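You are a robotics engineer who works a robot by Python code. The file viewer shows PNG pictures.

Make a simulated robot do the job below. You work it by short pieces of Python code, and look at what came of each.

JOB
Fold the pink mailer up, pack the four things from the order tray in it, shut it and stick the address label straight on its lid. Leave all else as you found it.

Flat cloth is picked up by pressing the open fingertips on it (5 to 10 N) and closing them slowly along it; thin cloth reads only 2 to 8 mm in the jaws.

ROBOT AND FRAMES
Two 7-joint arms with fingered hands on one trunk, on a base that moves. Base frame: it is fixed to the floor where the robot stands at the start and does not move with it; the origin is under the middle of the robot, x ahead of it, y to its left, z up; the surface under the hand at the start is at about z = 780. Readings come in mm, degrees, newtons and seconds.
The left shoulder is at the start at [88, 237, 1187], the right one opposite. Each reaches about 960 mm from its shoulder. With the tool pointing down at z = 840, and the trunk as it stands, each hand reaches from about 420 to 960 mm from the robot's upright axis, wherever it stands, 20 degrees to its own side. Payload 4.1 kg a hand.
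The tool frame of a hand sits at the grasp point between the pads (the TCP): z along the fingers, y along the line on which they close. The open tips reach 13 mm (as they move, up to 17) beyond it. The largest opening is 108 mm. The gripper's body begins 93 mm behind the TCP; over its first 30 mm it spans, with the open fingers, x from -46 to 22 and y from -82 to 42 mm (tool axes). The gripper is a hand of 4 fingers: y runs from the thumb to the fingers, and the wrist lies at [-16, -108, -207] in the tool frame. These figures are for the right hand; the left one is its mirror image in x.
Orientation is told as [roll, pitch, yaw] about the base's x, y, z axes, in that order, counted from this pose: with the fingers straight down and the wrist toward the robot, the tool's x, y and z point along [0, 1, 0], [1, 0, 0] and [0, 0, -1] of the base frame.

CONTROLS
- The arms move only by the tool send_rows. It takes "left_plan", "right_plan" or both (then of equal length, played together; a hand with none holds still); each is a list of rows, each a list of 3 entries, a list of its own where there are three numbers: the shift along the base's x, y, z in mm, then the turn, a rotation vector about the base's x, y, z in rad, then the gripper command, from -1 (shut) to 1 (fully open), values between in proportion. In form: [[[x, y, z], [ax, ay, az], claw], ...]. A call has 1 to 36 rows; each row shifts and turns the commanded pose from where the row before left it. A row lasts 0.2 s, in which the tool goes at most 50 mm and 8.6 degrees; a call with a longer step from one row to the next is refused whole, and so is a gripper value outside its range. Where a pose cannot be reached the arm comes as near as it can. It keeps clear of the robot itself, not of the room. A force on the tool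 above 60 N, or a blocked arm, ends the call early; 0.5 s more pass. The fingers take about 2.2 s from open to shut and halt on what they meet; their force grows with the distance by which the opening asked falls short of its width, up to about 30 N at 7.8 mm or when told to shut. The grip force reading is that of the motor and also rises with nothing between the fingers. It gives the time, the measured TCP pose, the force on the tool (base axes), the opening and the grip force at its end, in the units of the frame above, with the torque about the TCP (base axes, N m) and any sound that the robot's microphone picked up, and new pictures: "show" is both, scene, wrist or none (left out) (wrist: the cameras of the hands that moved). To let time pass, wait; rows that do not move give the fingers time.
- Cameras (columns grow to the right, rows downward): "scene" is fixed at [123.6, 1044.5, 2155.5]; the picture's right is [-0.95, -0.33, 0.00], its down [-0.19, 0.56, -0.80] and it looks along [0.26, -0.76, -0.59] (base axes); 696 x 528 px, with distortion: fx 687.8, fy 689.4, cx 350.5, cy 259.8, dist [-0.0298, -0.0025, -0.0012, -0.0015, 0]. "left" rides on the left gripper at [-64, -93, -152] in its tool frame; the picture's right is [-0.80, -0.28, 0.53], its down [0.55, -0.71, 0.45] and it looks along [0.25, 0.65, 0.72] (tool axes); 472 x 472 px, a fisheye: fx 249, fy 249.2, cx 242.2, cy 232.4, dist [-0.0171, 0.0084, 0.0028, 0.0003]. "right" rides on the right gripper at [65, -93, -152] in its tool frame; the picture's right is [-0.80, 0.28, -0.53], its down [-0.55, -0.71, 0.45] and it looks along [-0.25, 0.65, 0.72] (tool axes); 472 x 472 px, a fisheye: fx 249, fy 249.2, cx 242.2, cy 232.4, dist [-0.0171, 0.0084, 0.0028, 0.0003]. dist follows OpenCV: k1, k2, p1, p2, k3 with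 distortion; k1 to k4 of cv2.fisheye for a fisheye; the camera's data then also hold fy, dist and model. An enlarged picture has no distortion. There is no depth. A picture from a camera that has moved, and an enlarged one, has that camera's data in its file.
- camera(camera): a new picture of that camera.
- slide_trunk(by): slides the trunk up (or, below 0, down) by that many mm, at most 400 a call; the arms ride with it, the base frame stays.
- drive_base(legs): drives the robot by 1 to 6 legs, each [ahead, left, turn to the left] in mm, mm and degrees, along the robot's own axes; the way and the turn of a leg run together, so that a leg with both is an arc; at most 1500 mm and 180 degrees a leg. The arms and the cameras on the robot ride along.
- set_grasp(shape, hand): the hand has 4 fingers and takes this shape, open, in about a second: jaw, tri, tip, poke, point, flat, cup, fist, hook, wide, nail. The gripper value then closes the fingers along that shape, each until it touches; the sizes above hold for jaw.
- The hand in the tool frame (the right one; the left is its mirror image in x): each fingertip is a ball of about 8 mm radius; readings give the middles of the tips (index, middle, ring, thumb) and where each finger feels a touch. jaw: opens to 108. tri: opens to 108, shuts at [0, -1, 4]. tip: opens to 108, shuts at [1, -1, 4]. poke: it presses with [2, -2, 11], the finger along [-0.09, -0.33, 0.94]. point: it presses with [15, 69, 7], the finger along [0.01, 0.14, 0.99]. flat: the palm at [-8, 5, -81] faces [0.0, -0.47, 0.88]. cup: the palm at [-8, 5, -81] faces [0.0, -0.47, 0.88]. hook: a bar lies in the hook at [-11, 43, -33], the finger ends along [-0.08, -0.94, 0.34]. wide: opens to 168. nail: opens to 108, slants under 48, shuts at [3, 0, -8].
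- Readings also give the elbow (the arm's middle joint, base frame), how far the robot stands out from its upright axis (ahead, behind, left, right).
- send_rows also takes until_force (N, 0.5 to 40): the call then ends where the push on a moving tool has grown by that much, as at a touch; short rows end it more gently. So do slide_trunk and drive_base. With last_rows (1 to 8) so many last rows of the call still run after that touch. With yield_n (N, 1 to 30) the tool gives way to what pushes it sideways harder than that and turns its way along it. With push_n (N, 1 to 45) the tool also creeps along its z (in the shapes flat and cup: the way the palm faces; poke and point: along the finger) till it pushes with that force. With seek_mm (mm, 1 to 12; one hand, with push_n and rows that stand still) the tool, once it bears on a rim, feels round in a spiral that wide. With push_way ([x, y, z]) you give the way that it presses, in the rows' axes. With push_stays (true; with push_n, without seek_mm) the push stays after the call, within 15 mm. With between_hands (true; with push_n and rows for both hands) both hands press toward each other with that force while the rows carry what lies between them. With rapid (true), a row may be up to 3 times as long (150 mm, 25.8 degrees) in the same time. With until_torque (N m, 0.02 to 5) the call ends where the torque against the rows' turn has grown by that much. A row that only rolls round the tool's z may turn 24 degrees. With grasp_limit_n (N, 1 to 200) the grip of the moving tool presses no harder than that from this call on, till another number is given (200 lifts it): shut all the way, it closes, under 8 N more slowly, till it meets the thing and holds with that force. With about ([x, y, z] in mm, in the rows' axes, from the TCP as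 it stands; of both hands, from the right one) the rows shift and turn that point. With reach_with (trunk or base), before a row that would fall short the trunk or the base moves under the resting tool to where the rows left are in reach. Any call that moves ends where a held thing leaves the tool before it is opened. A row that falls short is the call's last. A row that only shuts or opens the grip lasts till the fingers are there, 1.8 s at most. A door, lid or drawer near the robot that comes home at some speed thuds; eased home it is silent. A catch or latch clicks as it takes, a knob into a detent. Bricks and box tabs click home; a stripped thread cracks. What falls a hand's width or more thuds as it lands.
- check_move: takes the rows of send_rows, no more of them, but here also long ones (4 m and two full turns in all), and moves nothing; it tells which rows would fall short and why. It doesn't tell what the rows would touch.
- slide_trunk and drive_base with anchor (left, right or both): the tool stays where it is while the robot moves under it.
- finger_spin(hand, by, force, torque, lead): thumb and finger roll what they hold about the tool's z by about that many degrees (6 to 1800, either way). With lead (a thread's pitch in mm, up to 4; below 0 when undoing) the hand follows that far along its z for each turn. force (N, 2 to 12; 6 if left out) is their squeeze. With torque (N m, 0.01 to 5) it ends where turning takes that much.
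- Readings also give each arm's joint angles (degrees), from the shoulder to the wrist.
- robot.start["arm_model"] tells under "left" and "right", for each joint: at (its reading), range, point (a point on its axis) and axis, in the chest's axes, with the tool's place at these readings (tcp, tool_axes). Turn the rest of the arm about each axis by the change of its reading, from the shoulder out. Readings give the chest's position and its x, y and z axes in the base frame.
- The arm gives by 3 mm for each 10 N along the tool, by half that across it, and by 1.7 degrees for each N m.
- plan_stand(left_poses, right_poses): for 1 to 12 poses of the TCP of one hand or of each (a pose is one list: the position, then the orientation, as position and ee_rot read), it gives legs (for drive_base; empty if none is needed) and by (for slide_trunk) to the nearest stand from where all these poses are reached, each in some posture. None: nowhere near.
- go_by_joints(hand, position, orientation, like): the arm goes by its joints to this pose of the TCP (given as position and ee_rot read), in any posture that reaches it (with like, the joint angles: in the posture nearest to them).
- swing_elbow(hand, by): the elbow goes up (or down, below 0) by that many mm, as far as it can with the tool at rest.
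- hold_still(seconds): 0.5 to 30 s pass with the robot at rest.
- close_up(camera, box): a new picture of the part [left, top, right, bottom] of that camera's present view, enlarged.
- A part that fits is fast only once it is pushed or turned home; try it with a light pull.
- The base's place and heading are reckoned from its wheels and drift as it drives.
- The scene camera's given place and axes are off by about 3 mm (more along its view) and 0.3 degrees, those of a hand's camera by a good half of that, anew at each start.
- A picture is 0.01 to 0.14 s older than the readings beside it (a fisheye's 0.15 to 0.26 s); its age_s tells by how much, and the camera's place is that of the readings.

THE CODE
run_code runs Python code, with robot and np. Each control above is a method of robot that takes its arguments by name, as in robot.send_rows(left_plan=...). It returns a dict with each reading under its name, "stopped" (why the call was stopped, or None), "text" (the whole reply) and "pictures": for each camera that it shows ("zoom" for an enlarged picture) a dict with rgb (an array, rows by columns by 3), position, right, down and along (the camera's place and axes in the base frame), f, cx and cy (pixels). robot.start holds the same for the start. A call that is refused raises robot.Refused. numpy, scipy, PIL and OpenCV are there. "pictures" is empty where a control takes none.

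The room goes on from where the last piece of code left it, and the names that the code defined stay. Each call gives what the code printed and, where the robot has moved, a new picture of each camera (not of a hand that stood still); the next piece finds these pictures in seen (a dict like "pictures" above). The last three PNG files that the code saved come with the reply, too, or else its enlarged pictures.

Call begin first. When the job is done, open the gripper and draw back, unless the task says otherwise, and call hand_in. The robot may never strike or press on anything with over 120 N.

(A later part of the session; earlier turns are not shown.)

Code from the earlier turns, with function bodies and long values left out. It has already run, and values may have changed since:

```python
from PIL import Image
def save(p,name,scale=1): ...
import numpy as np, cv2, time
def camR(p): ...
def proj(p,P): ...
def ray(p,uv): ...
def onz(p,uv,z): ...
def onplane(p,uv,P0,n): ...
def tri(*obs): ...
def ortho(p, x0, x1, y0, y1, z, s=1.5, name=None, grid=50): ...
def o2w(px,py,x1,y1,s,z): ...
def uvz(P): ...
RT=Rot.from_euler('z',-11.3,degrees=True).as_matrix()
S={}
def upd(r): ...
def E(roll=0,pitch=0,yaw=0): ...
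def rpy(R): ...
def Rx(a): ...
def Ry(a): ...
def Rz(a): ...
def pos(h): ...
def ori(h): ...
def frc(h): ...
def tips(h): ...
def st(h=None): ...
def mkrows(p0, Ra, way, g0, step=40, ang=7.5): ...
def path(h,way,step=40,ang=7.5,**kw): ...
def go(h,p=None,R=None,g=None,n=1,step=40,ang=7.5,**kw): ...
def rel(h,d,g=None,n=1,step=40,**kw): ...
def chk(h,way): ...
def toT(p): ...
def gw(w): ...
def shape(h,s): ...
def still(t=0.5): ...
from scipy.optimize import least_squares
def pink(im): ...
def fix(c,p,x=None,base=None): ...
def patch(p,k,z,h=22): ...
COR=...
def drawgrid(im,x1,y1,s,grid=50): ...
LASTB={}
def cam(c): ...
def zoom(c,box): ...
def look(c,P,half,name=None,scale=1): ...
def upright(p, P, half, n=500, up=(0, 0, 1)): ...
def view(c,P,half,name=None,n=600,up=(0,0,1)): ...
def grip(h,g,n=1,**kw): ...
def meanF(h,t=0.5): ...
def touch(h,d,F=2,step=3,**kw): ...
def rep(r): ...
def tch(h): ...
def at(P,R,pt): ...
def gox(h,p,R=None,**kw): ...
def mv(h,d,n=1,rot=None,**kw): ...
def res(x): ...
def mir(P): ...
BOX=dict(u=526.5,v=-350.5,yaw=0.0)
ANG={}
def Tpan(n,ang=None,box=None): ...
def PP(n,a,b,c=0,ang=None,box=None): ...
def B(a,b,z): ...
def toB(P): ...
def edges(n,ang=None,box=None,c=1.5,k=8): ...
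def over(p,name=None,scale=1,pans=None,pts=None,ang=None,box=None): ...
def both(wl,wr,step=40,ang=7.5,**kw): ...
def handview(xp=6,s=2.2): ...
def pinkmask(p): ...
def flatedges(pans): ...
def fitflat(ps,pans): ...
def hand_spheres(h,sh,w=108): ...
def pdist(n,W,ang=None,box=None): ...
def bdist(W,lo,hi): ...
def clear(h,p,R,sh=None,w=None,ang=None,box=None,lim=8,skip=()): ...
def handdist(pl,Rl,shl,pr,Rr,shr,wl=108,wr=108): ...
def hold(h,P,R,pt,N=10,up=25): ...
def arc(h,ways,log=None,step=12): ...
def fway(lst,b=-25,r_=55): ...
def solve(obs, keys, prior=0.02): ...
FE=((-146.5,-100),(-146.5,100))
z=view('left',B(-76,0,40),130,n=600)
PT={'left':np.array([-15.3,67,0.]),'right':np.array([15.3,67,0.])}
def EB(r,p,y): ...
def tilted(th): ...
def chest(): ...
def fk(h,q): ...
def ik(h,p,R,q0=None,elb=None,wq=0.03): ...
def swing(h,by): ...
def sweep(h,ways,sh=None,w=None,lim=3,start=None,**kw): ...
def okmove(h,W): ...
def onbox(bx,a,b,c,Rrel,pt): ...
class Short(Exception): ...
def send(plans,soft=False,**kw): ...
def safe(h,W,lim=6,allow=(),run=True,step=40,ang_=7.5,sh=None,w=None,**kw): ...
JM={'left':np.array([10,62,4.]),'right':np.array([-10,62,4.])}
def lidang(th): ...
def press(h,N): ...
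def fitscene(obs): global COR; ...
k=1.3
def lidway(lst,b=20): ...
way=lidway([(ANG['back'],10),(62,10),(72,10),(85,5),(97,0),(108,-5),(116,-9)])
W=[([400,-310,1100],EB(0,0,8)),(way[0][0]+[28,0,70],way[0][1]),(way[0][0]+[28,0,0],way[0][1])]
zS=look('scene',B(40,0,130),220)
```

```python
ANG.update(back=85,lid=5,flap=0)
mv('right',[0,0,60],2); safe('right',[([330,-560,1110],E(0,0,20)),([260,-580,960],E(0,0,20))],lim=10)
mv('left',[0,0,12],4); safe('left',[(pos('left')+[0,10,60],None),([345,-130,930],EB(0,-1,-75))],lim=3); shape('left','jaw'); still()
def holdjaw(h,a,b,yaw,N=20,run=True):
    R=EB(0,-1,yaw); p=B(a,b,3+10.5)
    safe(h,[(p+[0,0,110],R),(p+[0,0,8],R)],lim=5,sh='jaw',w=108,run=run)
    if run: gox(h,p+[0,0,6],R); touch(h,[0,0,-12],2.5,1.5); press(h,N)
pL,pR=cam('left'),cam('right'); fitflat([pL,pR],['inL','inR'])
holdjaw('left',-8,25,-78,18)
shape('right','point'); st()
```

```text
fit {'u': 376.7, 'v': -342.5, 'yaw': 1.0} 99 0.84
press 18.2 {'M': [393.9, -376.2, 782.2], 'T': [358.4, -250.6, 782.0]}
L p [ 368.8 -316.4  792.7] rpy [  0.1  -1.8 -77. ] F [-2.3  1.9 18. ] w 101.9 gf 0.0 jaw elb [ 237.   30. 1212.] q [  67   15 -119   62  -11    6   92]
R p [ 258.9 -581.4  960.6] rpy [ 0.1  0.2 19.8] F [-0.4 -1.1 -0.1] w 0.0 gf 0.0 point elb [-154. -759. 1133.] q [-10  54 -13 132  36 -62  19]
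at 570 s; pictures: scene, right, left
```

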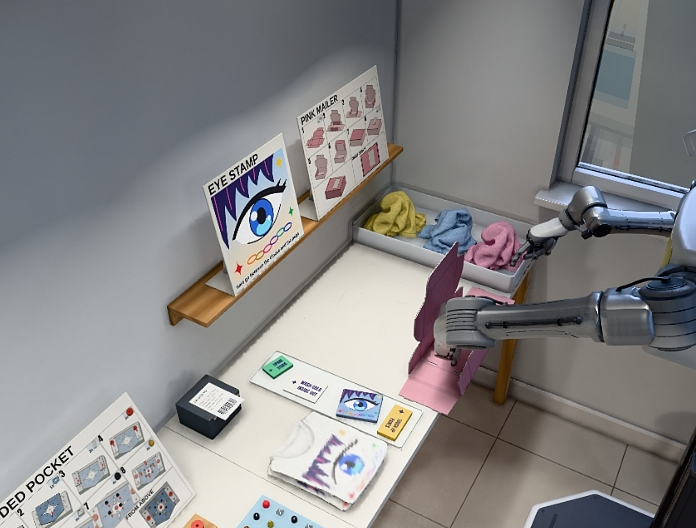

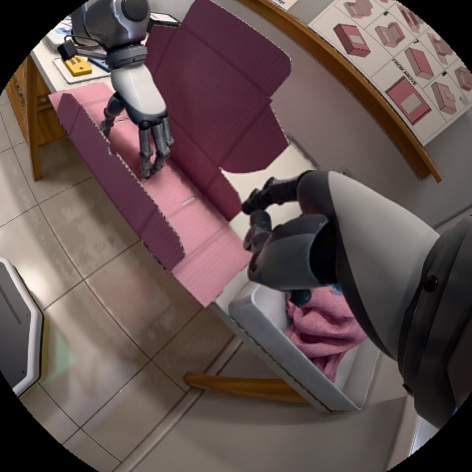

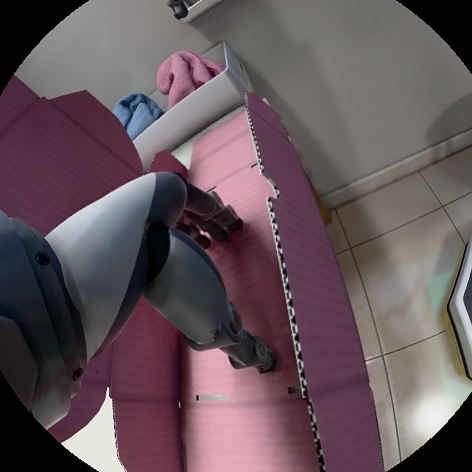

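```python
def other(h): return 'left' if h=='right' else 'right'
def hd(h,p,R,sh=None,w=108):
    o=other(h); sh=sh or S[h+'_shape']
    a=(p,R,sh); b=(pos(o),ori(o),S[o+'_shape']); wo=S[o+'_gripper_width']
    return handdist(*a,*b,w,wo) if h=='left' else handdist(*b,*a,wo,w)
R=EB(0,0,65); way=[(at(PP('front',-76.5-57,-90,9,dict(ANG,front=th)),R,PT['right']),R) for th in (114,100,90,82)]
print([clear('right',*w,ang=dict(ANG,front=th)) for w,th in zip(way,(103,100,90,82))],hd('right',*way[0]))
safe('right',[(way[0][0]+[0,-20,70],R),(way[0][0]+[0,0,40],R),way[0]],lim=4)
gox('right',*way[0]); path('right',way[1:],step=4); print(meanF('right'),tch('right')); path('right',[way[1]],step=8); mv('right',[0,0,45],2)
ANG['front']=88; z=view('left',B(-76,0,40),130,n=600); over(z,'a.png',pans=['base','front','feL','feR'])
def earway(h,n,lst,r_=54,ht=38,pi=-10):
    sg=1 if n[2]=='L' else -1; a=(-1 if n[0]=='f' else 1)*(76.5+ht); out=[]
    for ph,yw in lst:
        an=dict(ANG); an[n]=ph; R=EB(0,pi,-sg*yw); p=at(PP(n,a,sg*(115.5+r_),-9,an),R,PT[h]); out.append((p,R))
        an[n]=max(ph,ANG.get(n,0)); print(n,ph,clear(h,p,R,'point',ang=an),hd(h,p,R,'point')[0],clear(other(h),pos(other(h)),ori(other(h)),ang=an,skip=['base','table']))
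    return out
FEAR=[(-14,25),(0,25),(20,30),(40,38),(60,50),(80,62),(100,75),(115,85),(127,90)]
BEAR=[(-14,95),(0,95),(20,92),(40,88),(60,80),(80,70),(100,60),(115,55),(127,50)]
wf=earway('right','feR',FEAR); wb=earway('right','beR',BEAR,pi=-3)
print(okmove('right',wf),okmove('right',wb))
```

```text
[{'front': ('Ttip', 2.4), 'feR': ('T3', 3.2)}, {'front': ('I3', -0.7)}, {'front': ('Itip', 0.3)}, {'front': ('Itip', 0.3)}] (59.5, 'I2', 'Itip')
Traceback (most recent call last):
  File "code56", line 9, in <module>
    safe('right',[(way[0][0]+[0,-20,70],R),(way[0][0]+[0,0,40],R),way[0]],lim=4)
    ~~~~^^^^^^^^^^^^^^^^^^^^^^^^^^^^^^^^^^^^^^^^^^^^^^^^^^^^^^^^^^^^^^^^^^^^^^^^
  File "code45", line 18, in safe
    if not o[0] or sw: raise Short(f'{o} {sw}')
                       ^^^^^^^^^^^^^^^^^^^^^^^^
Short: (True, 'every row is in reach') {'front': ('Ttip', 2.4, 2), 'feR': ('T3', 3.2, 2)}
at 572 s; pictures: scene
```

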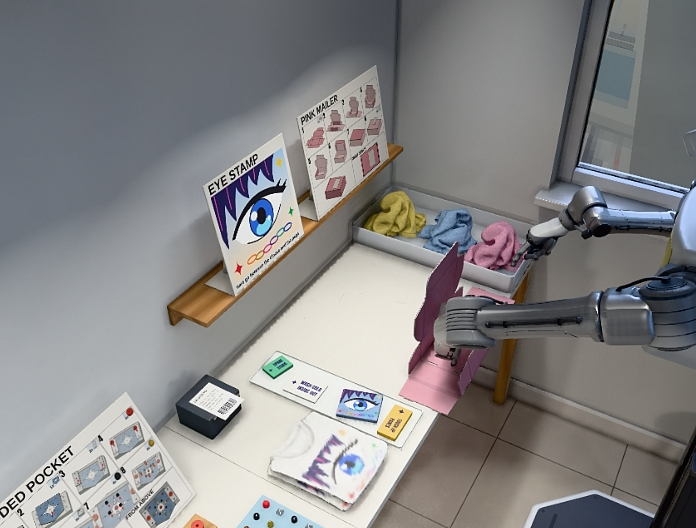

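```python
R=EB(0,10,65); way=[(at(PP('front',-76.5-58,-90,9,dict(ANG,front=th)),R,PT['right']),R) for th in (114,100,90,82)]
print([clear('right',*w,ang=dict(ANG,front=th)) for w,th in zip(way,(103,100,90,82))],hd('right',*way[0]))
safe('right',[(way[0][0]+[0,-20,70],R),(way[0][0]+[0,0,40],R),way[0]],lim=4)
gox('right',*way[0]); path('right',way[1:],step=4); print(meanF('right'),tch('right')); path('right',[way[1]],step=8); mv('right',[0,0,45],2)
ANG['front']=88; z=view('left',B(-76,0,40),130,n=600); over(z,'a.png',pans=['base','front','feL','feR'])
def earway(h,n,lst,r_=54,ht=38,pi=-10):
    sg=1 if n[2]=='L' else -1; a=(-1 if n[0]=='f' else 1)*(76.5+ht); out=[]
    for ph,yw in lst:
        an=dict(ANG); an[n]=ph; R=EB(0,pi,-sg*yw); p=at(PP(n,a,sg*(115.5+r_),-9,an),R,PT[h]); out.append((p,R))
        an[n]=max(ph,ANG.get(n,0)); print(n,ph,clear(h,p,R,'point',ang=an),hd(h,p,R,'point')[0],clear(other(h),pos(other(h)),ori(other(h)),ang=an,skip=['base','table']))
    return out
FEAR=[(-14,25),(0,25),(20,30),(40,38),(60,50),(80,62),(100,75),(115,85),(127,90)]
BEAR=[(-14,95),(0,95),(20,92),(40,88),(60,80),(80,70),(100,60),(115,55),(127,50)]
wf=earway('right','feR',FEAR); wb=earway('right','beR',BEAR,pi=-3)
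print(okmove('right',wf),okmove('right',wb))
```

```text
[{'front': ('Ttip', 7.9)}, {'front': ('Itip', 0.3)}, {'front': ('Itip', 0.3)}, {'front': ('Itip', 0.3)}] (56.7, 'I1', 'I2')
[ 0.79 -0.25  0.47] {'I': [298.8, -433.5, 841.8]}
feR -14 {} 150.8 {}
feR 0 {'feR': ('I2', -0.3)} 146.9 {}
feR 20 {'feR': ('I2', 0.2)} 137.8 {}
feR 40 {'feR': ('Itip', 0.3)} 124.9 {}
feR 60 {'feR': ('Itip', 0.3)} 108.9 {}
feR 80 {'feR': ('Itip', 0.3)} 90.5 {}
feR 100 {'feR': ('Itip', 0.3)} 72.0 {}
feR 115 {'feR': ('Itip', 0.3)} 59.1 {}
feR 127 {'feR': ('Itip', 0.3)} 50.8 {}
beR -14 {} 136.0 {}
beR 0 {'beR': ('I2', -0.4)} 134.3 {}
beR 20 {'beR': ('I2', -0.6)} 126.2 {}
beR 40 {'beR': ('I2', -0.8)} 114.0 {}
beR 60 {'beR': ('I2', -0.8)} 98.8 {}
beR 80 {'beR': ('I2', -0.6)} 81.2 {}
beR 100 {'beR': ('I2', -0.3)} 62.5 {}
beR 115 {'beR': ('I2', -0.2)} 49.0 {}
beR 127 {'beR': ('I2', -0.1)} 39.8 {}
(True, 'every row is in reach') (False, 'right hand would fall short: row 2, 3, 4 (row 2: the arm is stretched; short by 36.0 mm and 5.0 degrees; another posture of the arm reaches the last pose; with reach_with the robot looks for a place from which the rows are in reach)')
at 585 s; pictures: scene, right, a.png
```

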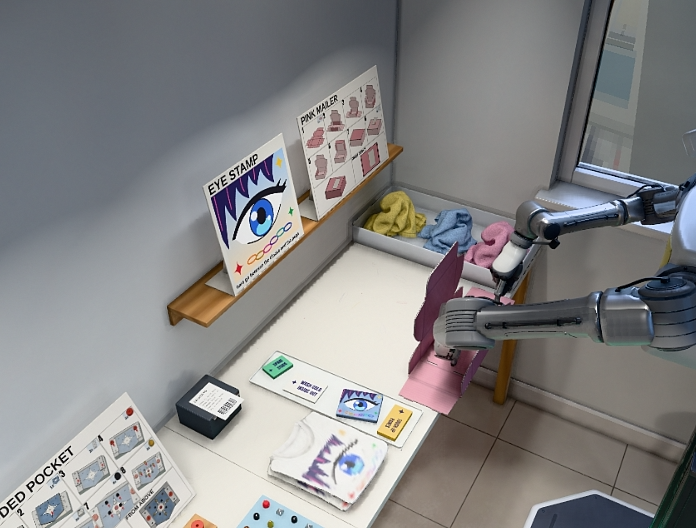

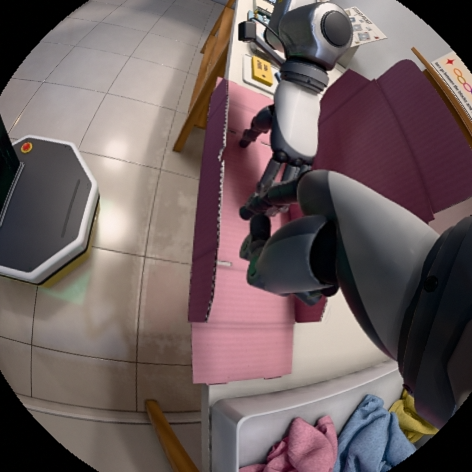

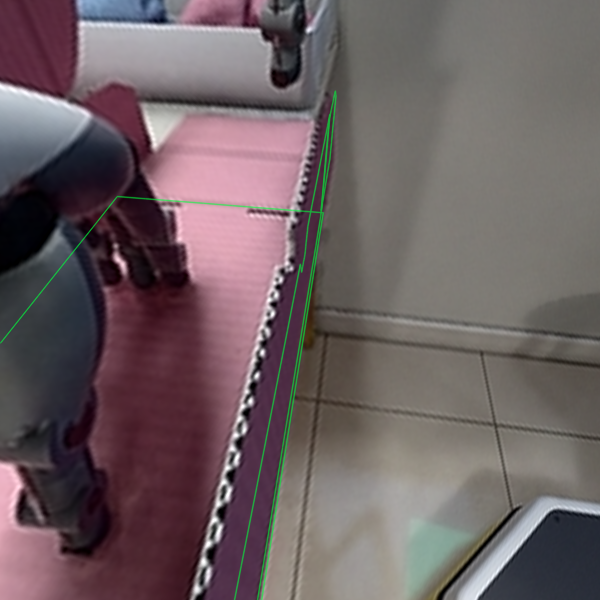

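```python
solve([(z,'front',FE,(274,275)),(z,'front',FE,(193,580)),(z,'front',FE,(300,180))],['front'])
R=EB(0,10,65); way=[(at(PP('front',-76.5-58,-90,9,dict(ANG,front=th)),R,PT['right']),R) for th in (108,95,85,75)]
safe('right',[(way[0][0]+[0,0,40],R),way[0]],lim=4); path('right',way[1:],step=4); print(meanF('right'),tch('right')); path('right',[way[1]],step=8); mv('right',[0,0,45],2)
ANG['front']=88; z=view('left',B(-76,0,40),130,n=500); a=over(z,pans=['base','front','feL','feR'])
safe('right',[(wf[0][0]+[-5,0,75],wf[0][1]),wf[0]],lim=5); press('left',20)
arc('right',wf[1:],step=6,log=lambda:RT.T@S['left_mean force']); still(1.5)
b=over(cam('left'),scale=1.6,ang=dict(ANG,feR=127))
path('right',[wf[7],wf[6],wf[5],wf[4]],step=8); still(); mv('right',[0,-10,50],2)
ANG['feR']=95; over(view('left',B(-50,-100,40),110,n=600),'c.png'); Image.fromarray(a).save('a.png'); Image.fromarray(b).save('b.png')
```

```text
{'front': 94.7} res 0.7
[ 1.43 -0.09 -0.58] {'I': [291.5, -435.8, 835.8]}
press 19.6 {'M': [393.8, -378.8, 783.0], 'T': [358.4, -251.2, 782.9]}
[-0.44 -0.57  0.19] None [-2.75  2.7  20.35]
[-4.3  -1.36  1.45] {'I': [318.9, -513.1, 814.7]} [-1.94  2.78 20.26]
[-8.33 -5.18  2.16] {'I': [336.8, -503.3, 817.4]} [ 1.31  4.57 24.04]
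[-8.98 -6.6   5.76] {'I': [362.9, -476.1, 826.1]} [ 5.34  3.29 23.38]
at 614 s; pictures: scene, right, left, c.png, a.png, b.png
```

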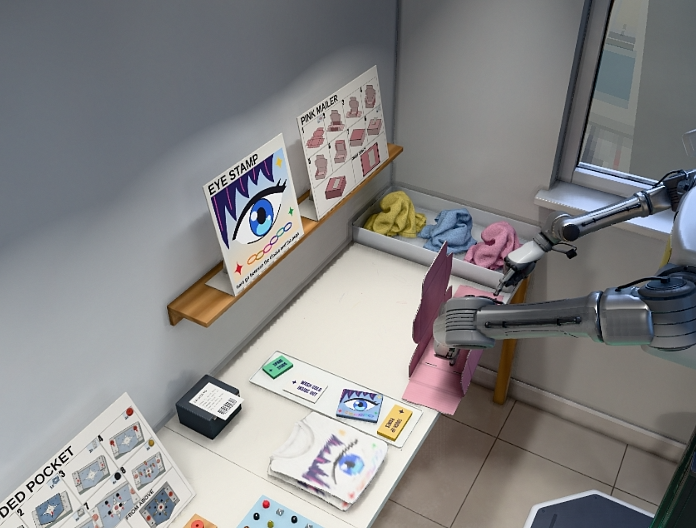

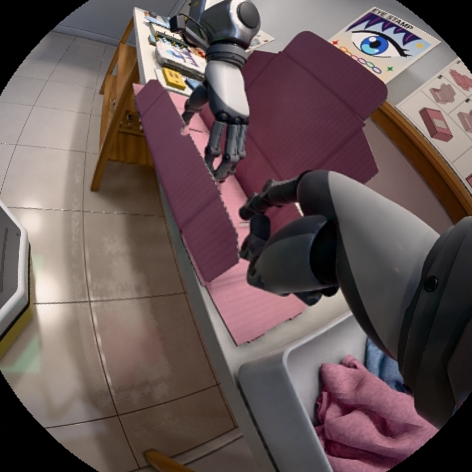

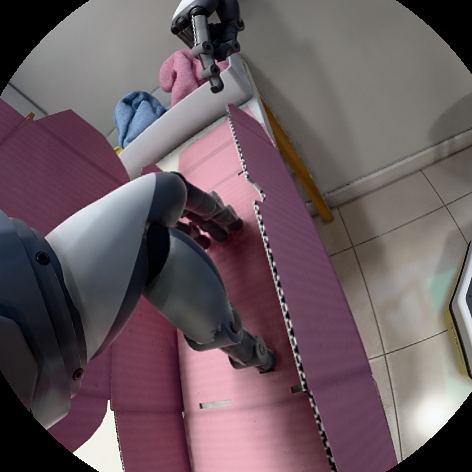

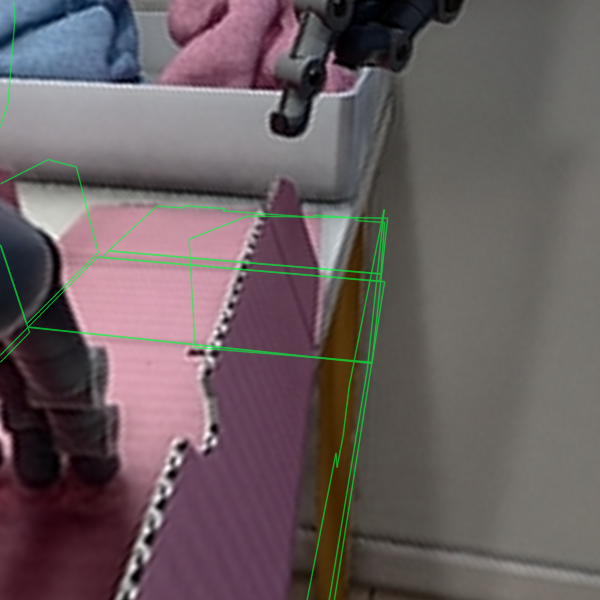

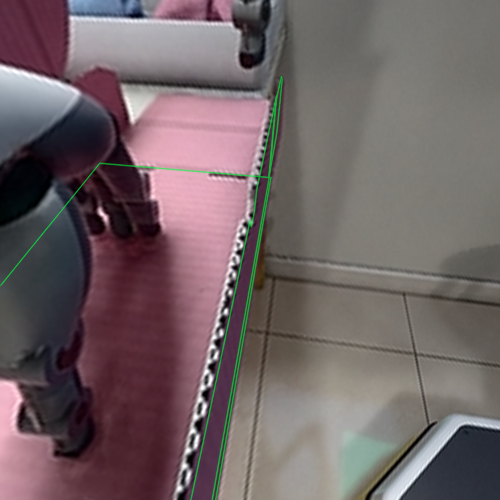

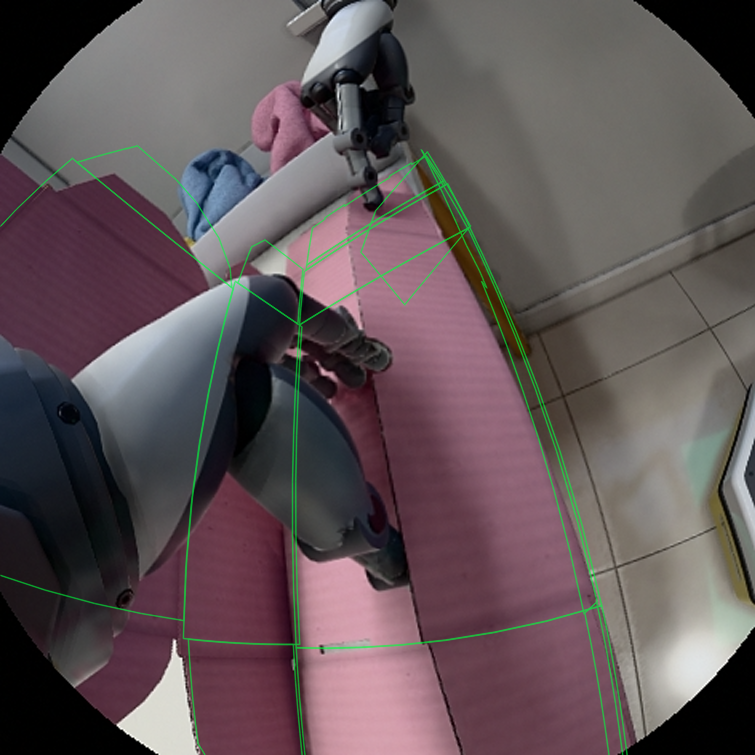

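```python
ANG.update(feR=0,front=115)
go('right',[300,-560,900],EB(0,-10,60)); still()
BOX['yaw']+=6; BOX['u']+=5; pL,pR=cam('left'),cam('right'); fitflat([pR],['inR','sideR'])
z=view('right',B(-76,-150,15),70,n=800); save(z,'a.png'); over(pR,'b.png',1.6)
zS=look('scene',B(0,-100,40),130); over(zS,'c.png',1.2)
```

```text
fit {'u': 389.6, 'v': -341.0, 'yaw': 6.5} 41 0.82
at 619 s; pictures: scene, right, a.png, b.png, c.png
```

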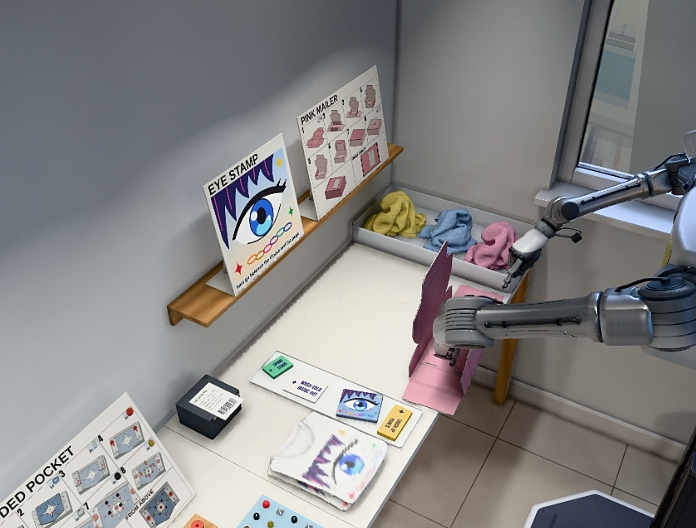

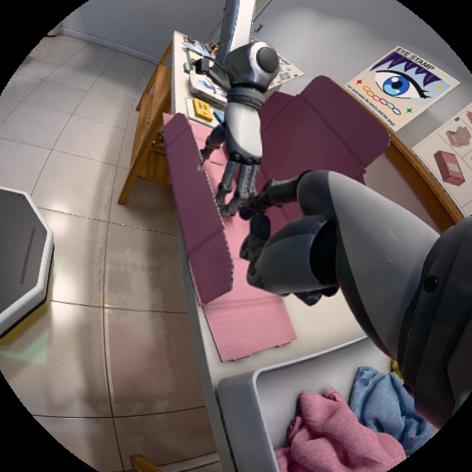

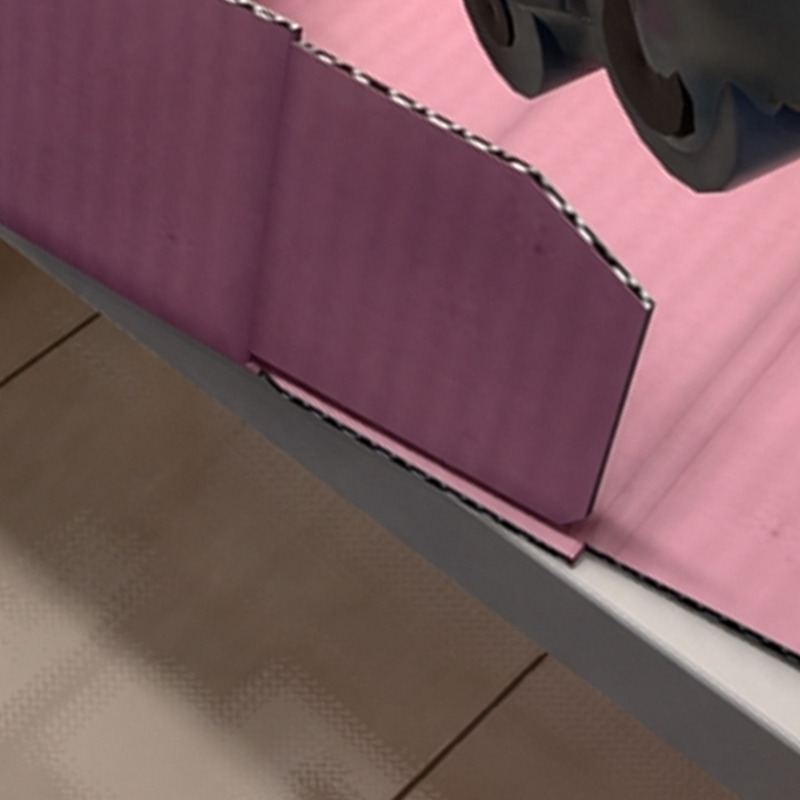

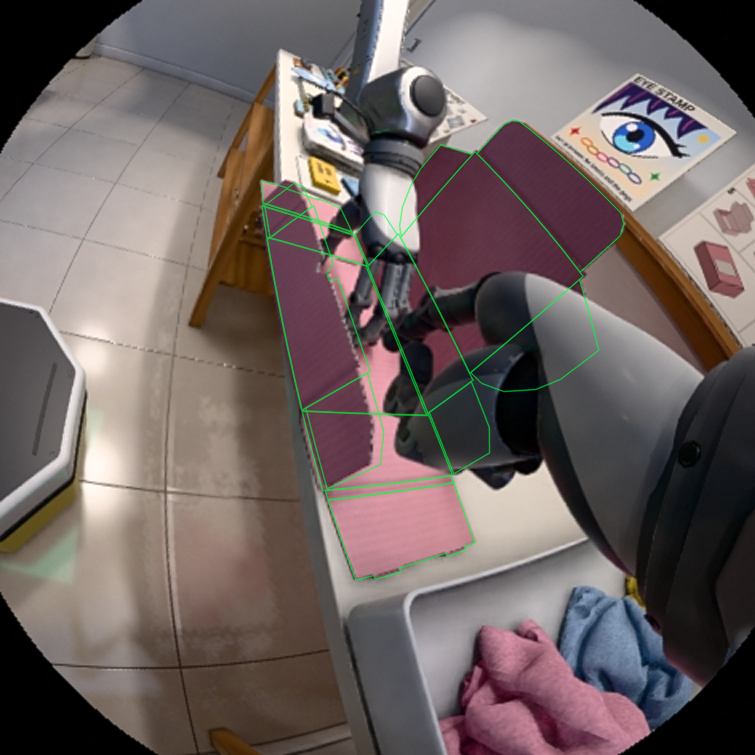

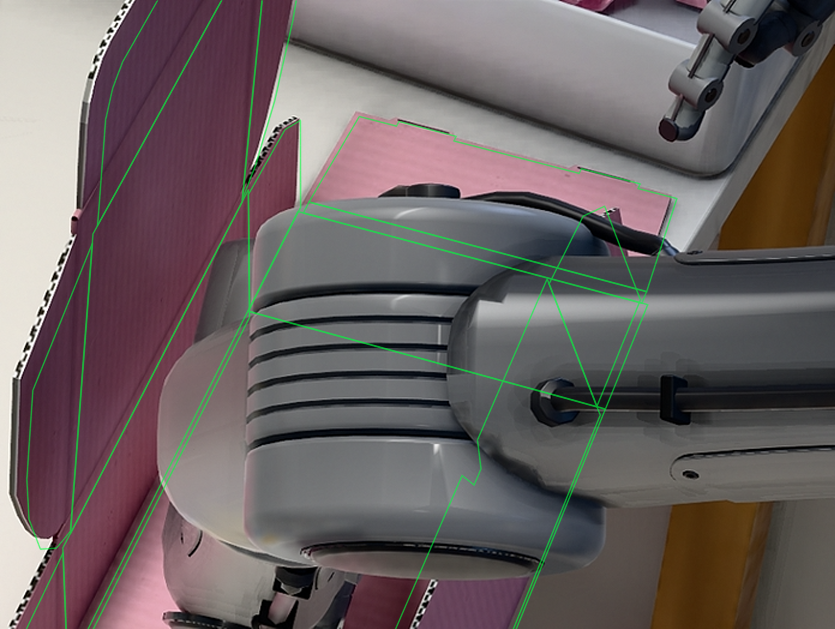

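```python
ANG['front']=111
def resetfront(h,to,b,yaw):
    R=EB(0,10,yaw); th0=ANG['front']; way=[(at(PP('front',-76.5-58,b,9,dict(ANG,front=th)),R,PT[h]),R) for th in (th0+12,th0,(th0+to)/2,to)]
    print(hd(h,*way[0])); assert hd(h,*way[0])[0]>15
    safe(h,[(way[0][0]+[0,0,60],R),way[0]],lim=3); path(h,way[1:],step=4); print(meanF(h),tch(h)); path(h,[way[1]],step=8); mv(h,[0,0,50],2)
resetfront('right',72,-90,65)
ANG['front']=88; z=view('left',B(-76,0,40),130,n=500); over(z,'a.png',pans=['base','front','feL','feR'])
safe('right',[([280,-520,930],EB(0,0,30))])
mv('left',[0,0,10],4); mv('left',[0,0,110],4); safe('left',[([330,-130,960],E(0,0,-50))],lim=8); shape('right','jaw'); still()
pL,pR=cam('left'),cam('right'); fitflat([pL,pR],['inL','inR']); over(pL,'b.png',1.6); st()
```

```text
(44.6, 'M1', 'I2')
[1.07 0.41 0.81] {'I': [308.8, -439.2, 839.5]}
fit {'u': 389.2, 'v': -338.9, 'yaw': 6.5} 89 1.15
L p [ 330.4 -130.2  959.1] rpy [  0.    0.2 -50.1] F [ 0.7  0.4 -0.1] w 106.4 gf 0.2 jaw elb [ 231.  198. 1409.] q [  88   48 -132  114  -10  -24  111]
R p [ 280.7 -520.5  928.6] rpy [ 0.   0.  36.6] F [-0.1  0.1  0.1] w 106.6 gf 0.0 jaw elb [ -76. -788. 1189.] q [  4  64 -37 127  39 -47  19]
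at 638 s; pictures: scene, right, left, a.png, b.png
```

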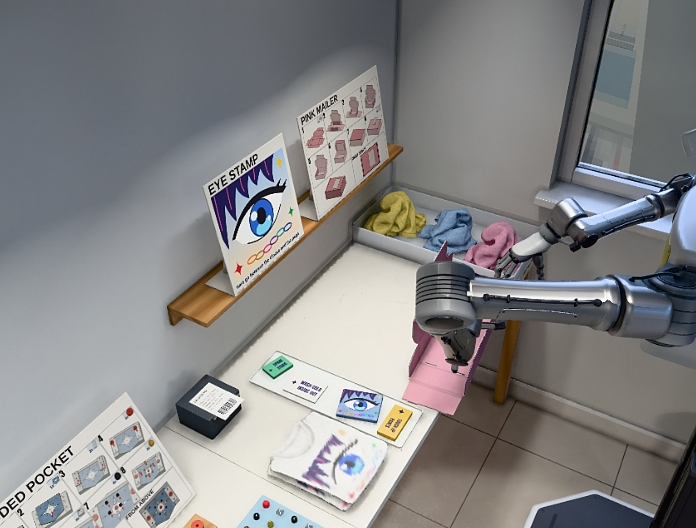

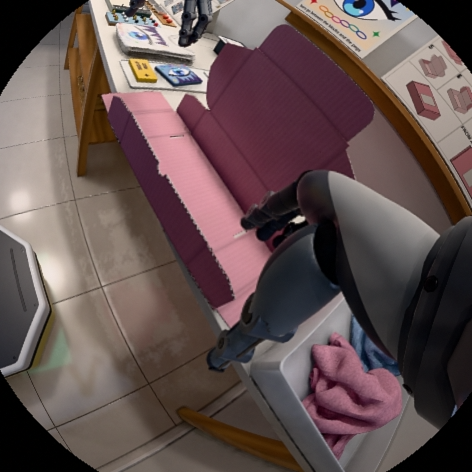

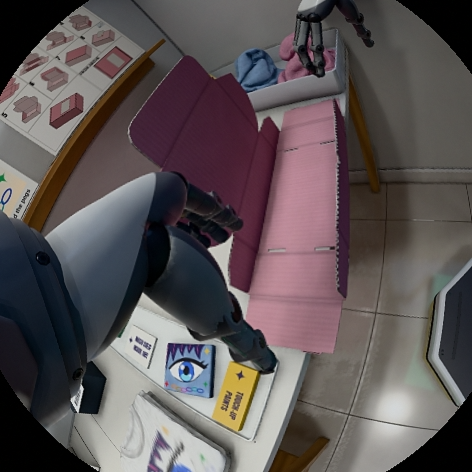

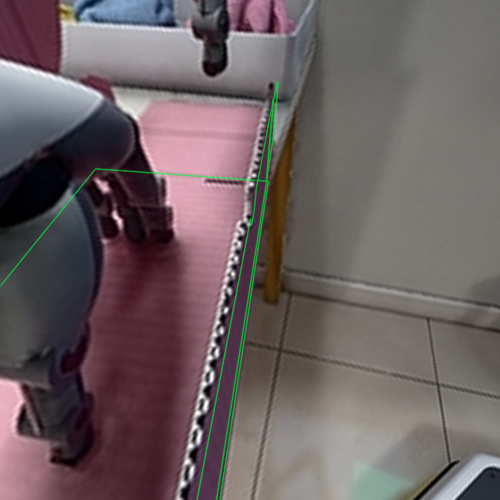

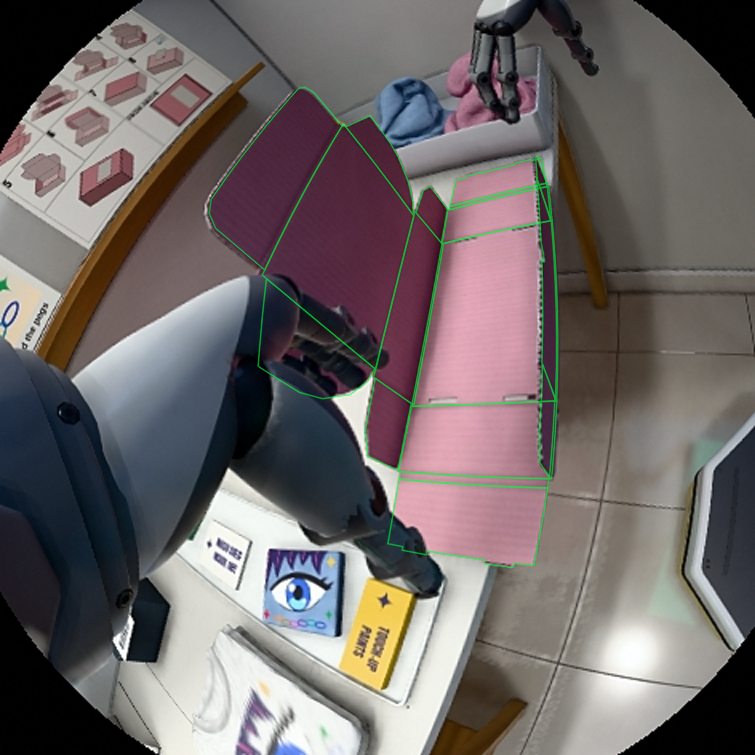

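```python
ANG['front']=91
rep(robot.slide_trunk(by=-90,anchor='both'))
def movebox(h,new,b=0,ht=38,pitch=0,lift=0):
    R=EB(0,pitch,0); grip(h,gw(45),1)
    pt=np.array([0.,0,4]); p=at(PP('front',-76.5-ht,b),R,pt)
    safe(h,[(p+[0,0,80],R),(p,R)],lim=4); gox(h,p,R); grip(h,-1,3,grasp_limit_n=12); print('pinch',S[h+'_gripper_width'],S[h+'_grip_force'],meanF(h),tch(h))
    T0=Tpan('base'); nb=dict(BOX,**new); T1=Tpan('base',box=nb); D=T1@np.linalg.inv(T0)
    p1=D[:3,:3]@pos(h)+D[:3,3]; R1=D[:3,:3]@ori(h)
    go(h,p1,R1,step=6,ang=1.5); print(meanF(h)); grip(h,gw(45),2); mv(h,[0,0,80],3); BOX.update(nb)
movebox('right',dict(u=416,v=-345,yaw=0),b=0)
safe('right',[([300,-540,930],EB(0,0,30))]); still()
pL,pR=cam('left'),cam('right'); fitflat([pL,pR],['inL','inR']); over(pL,'b.png',1.6); st()
```

```text
pinch 0.1 11.6 [-0.44  0.3  -0.25] {'I': [311.7, -340.2, 818.4], 'M': [314.4, -357.7, 820.3], 'R': [317.0, -374.9, 823.2], 'T': [310.7, -348.0, 820.1]}
[ 0.26  0.26 -0.18]
fit {'u': 409.6, 'v': -349.0, 'yaw': -1.1} 101 1.23
L p [ 329.8 -130.7  960.1] rpy [  0.    0.2 -50.1] F [-0.6 -0.2  0.3] w 106.4 gf 0.1 jaw elb [ 216.  197. 1408.] q [ 102   52 -136  122   -4  -21  111]
R p [ 300.2 -541.6  928.4] rpy [-0.3 -0.2 29.7] F [-0.5 -0.3  0.1] w 45.5 gf 0.0 jaw elb [ -71. -809. 1136.] q [  6  70 -27 133  45 -56  26]
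at 658 s; pictures: scene, right, b.png
```

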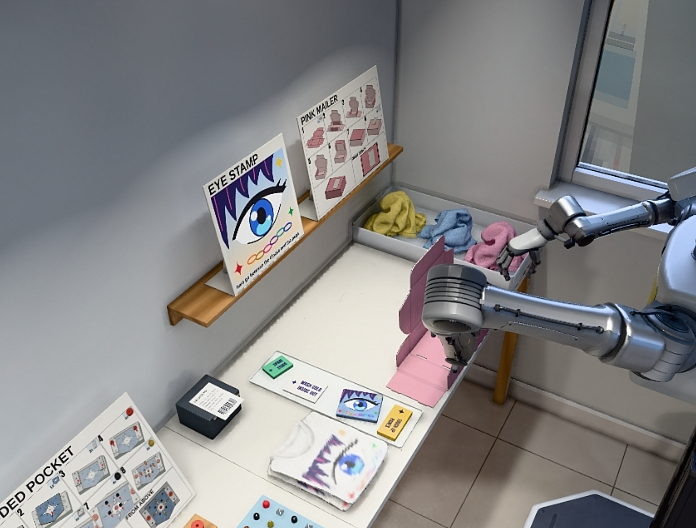

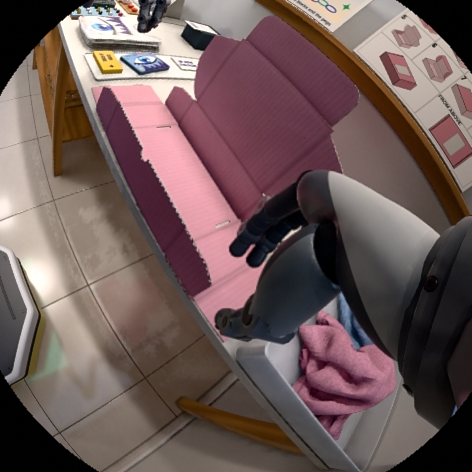

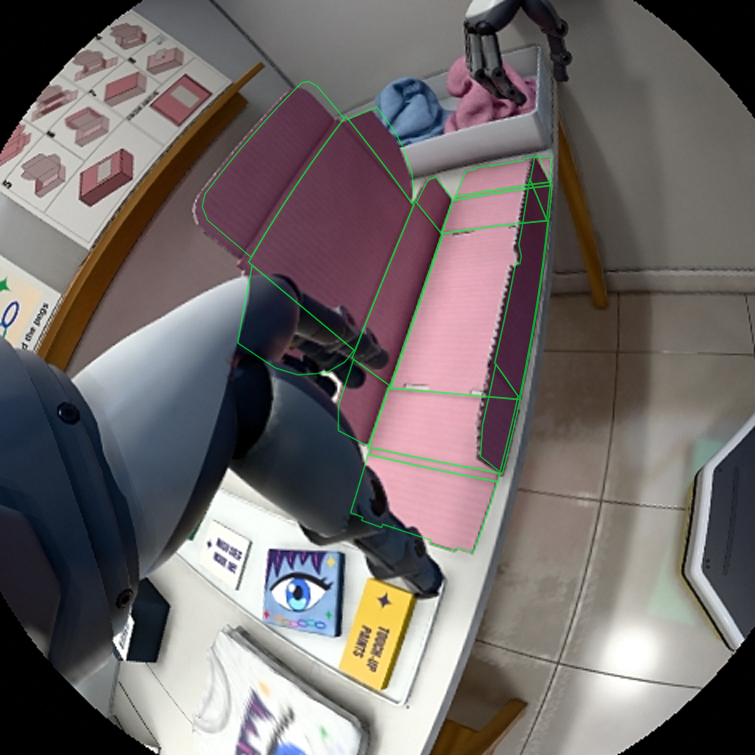

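```python
ANG.update(back=84,lid=3)
R=EB(0,-1,-90)
for a in np.arange(-50,-66,-1):
    c=clear('left',B(a,5,13.5),R,'jaw',106,lim=1.5,skip=['base','table'])
    if c: break
print(a,c)
p=B(a+6,5,13.5); safe('left',[(p+[0,0,120],R),(p+[0,0,8],R)],lim=4); gox('left',B(a,5,19),R); touch('left',[0,0,-12],2.5,1.5); press('left',24)
shape('right','point')
FEAR=[(-14,20),(0,20),(10,22),(20,25),(30,30),(45,38),(60,48),(80,60),(100,72),(115,80),(127,85)]
wf=earway('right','feR',FEAR,r_=60,ht=17,pi=-18)
```

```text
-56 {'front': ('I1', 0.8)}
press 25.3 {'M': [361.8, -411.1, 783.3], 'T': [360.1, -278.7, 783.9]}
feR -14 {} 104.5 {'front': ('I1', 0.2)}
feR 0 {'feR': ('Itip', 0.3)} 102.6 {'front': ('I1', 0.2)}
feR 10 {'feR': ('Itip', 0.3)} 100.2 {'front': ('I1', 0.2)}
feR 20 {'feR': ('Itip', 0.3)} 96.9 {'front': ('I1', 0.2)}
feR 30 {'feR': ('Itip', 0.3), 'sideR': ('Itip', 7.9)} 92.7 {'front': ('I1', 0.2)}
feR 45 {'feR': ('Itip', 0.3), 'sideR': ('Itip', 7.7)} 85.0 {'front': ('I1', 0.2)}
feR 60 {'feR': ('Itip', 0.3), 'sideR': ('Itip', 7.5)} 75.7 {'front': ('I1', 0.2)}
feR 80 {'feR': ('Itip', 0.3), 'sideR': ('Itip', 7.3)} 59.9 {'front': ('I1', 0.2)}
feR 100 {'base': ('Itip', 7.2), 'feR': ('Itip', 0.3), 'sideR': ('Itip', 7.6)} 40.2 {'front': ('I1', 0.2)}
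feR 115 {'base': ('Itip', 7.3), 'feR': ('Itip', 0.3)} 24.7 {'front': ('I1', 0.2)}
feR 127 {'base': ('Itip', 7.4), 'feR': ('Itip', 0.3)} 12.4 {'front': ('I1', 0.2), 'feR': ('R2', 4.1)}
at 669 s; pictures: scene, right, left
```

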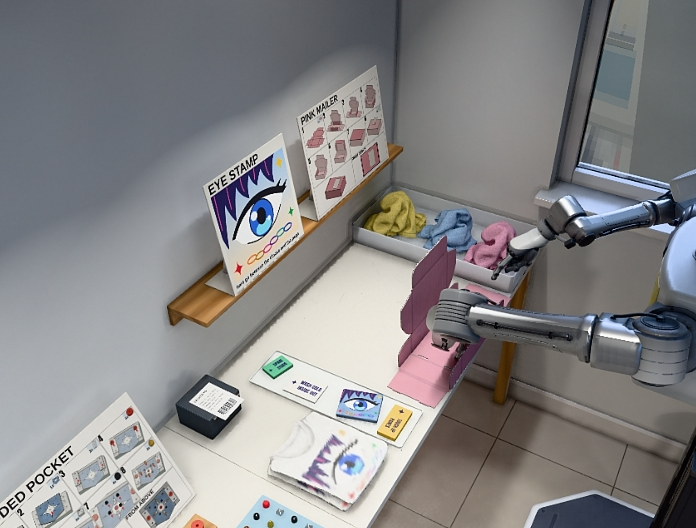

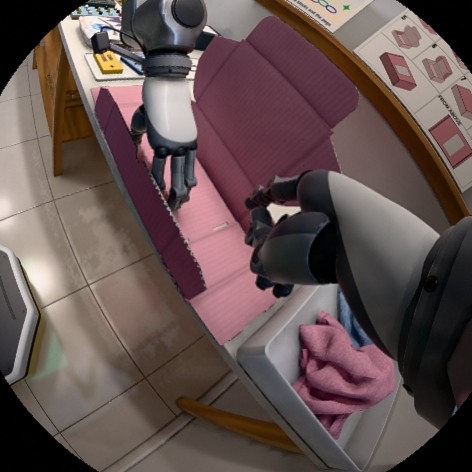

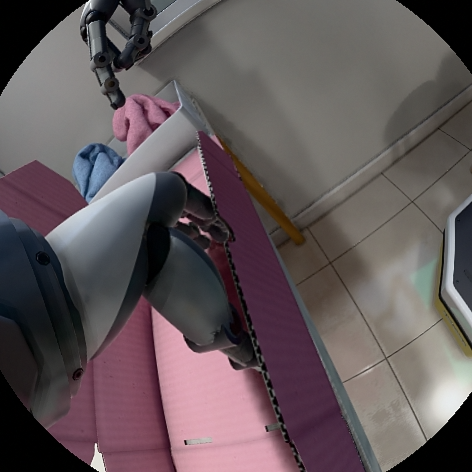

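```python
def arc(h,ways,log=None,step=12,Fmax=12):
    for w in ways:
        r=go(h,w[0],w[1],step=step,ang=4); F=meanF(h); print(F,tch(h),log() if log else '')
        if r['stopped'] or np.linalg.norm(F)>Fmax: raise Short('force')
safe('right',[(wf[0][0]+[-10,0,100],wf[0][1]),(wf[0][0]+[-5,0,0],wf[0][1])],lim=5); gox('right',*wf[0])
try: arc('right',wf[1:6],step=5,log=lambda:RT.T@S['left_mean force'],Fmax=10)
except Short as e: print(e)
over(view('right',B(-60,-130,30),90,n=600),'a.png',ang=dict(ANG,feR=45)); over(view('left',B(-60,-130,40),90,n=600),'b.png',ang=dict(ANG,feR=45))
```

```text
[-0.6   0.09  0.38] {'I': [329.9, -523.6, 796.9]} [-2.9   5.51 24.65]
[-0.59 -0.69  0.04] {'I': [343.7, -526.4, 793.2]} [-3.71  5.89 24.76]
[-0.99 -0.56 -0.74] {'I': [350.5, -522.6, 796.2]} [-3.29  5.07 24.79]
[-0.57 -0.06 -0.19] {'I': [356.6, -510.2, 794.5]} [-3.37  6.13 25.2 ]
[-0.12 -1.03  0.07] {'I': [371.9, -505.9, 795.2]} [-3.31  5.99 24.69]
at 681 s; pictures: scene, right, a.png, b.png
```

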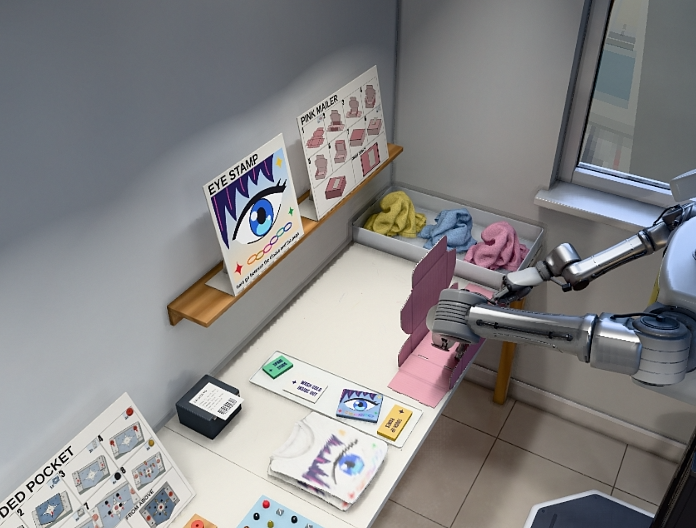

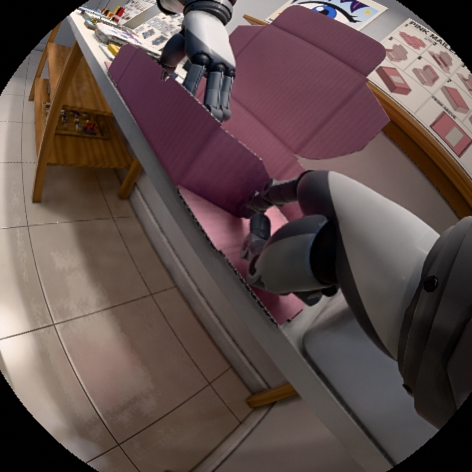

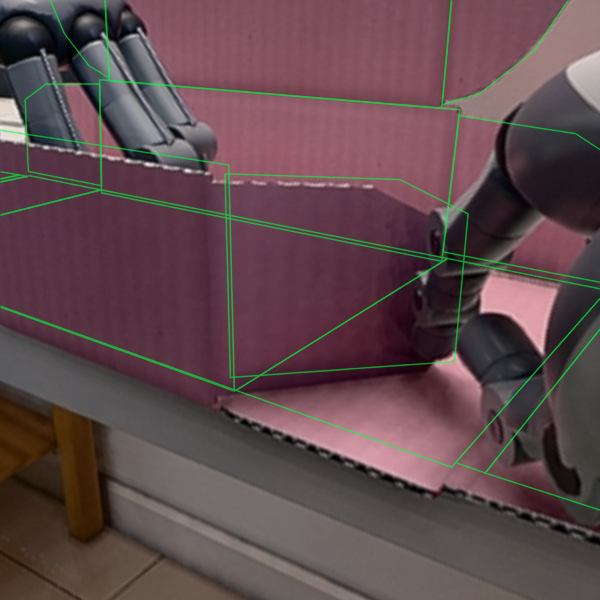

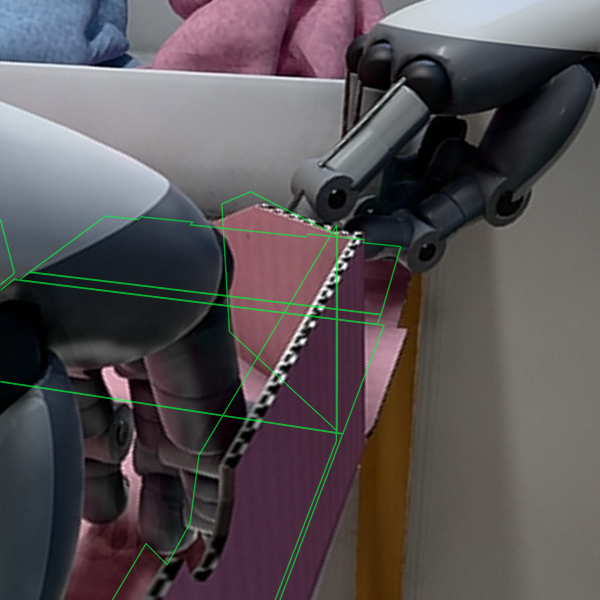

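```python
za=view('right',B(-60,-130,30),90,n=600); zb_=view('left',B(-60,-130,40),90,n=600)
solve([(za,'sideR',(-76.5,-188.5),(441,487)),(za,'base',(-76.5,-117.5),(221,402)),(zb_,'sideR',(-76.5,-188.5),(405,328)),(zb_,'inR',(-71,-262),(410,262))],['u','v'])
def earway(h,n,lst,r_=54,ht=38,pi=-10,quiet=False):
    sg=1 if n[2]=='L' else -1; a=(-1 if n[0]=='f' else 1)*(76.5+ht); out=[]
    for ph,yw in lst:
        an=dict(ANG); an[n]=ph; R=EB(0,pi,-sg*yw); p=at(PP(n,a,sg*(115.5+r_),-9,an),R,PT[h]); out.append((p,R))
        an[n]=max(ph,ANG.get(n,0)); c={k:v for k,v in clear(h,p,R,'point',ang=an,lim=5).items() if k!=n}; d=hd(h,p,R,'point')[0]; c2=clear(other(h),pos(other(h)),ori(other(h)),ang=an,skip=['base','table','front','back'],lim=5)
        if c or c2 or d<20: print(n,ph,c,d,c2)
    return out
wf=earway('right','feR',FEAR[5:-1]+[(124,85)],r_=57,ht=19,pi=-18)
arc('right',wf[1:],step=5); still(1.5)
path('right',wf[::-1][1:4],step=6); mv('right',[0,-15,0],2); mv('right',[0,-10,80],3); still()
ANG['feR']=92; over(view('right',B(-50,-115,40),100,n=600),'a.png'); over(view('left',B(-50,-115,40),100,n=600),'b.png')
```

```text
{'u': 402.7, 'v': -348.0} res 6.1
feR 124 {} 15.3 {'feR': ('R2', 3.7)}
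[-0.16 -1.11 -0.7 ] {'I': [369.4, -487.8, 795.3]} 
[-0.31 -1.15 -0.36] {'I': [379.7, -472.0, 798.5]} 
[-0.13 -0.85  0.23] {'I': [379.2, -453.2, 798.4]} 
[ 0.25 -0.62 -0.28] {'I': [376.6, -437.5, 792.4]} 
[ 0.06 -0.61 -0.06] {'I': [374.2, -429.2, 797.5]}
at 697 s; pictures: scene, right, a.png, b.png
```

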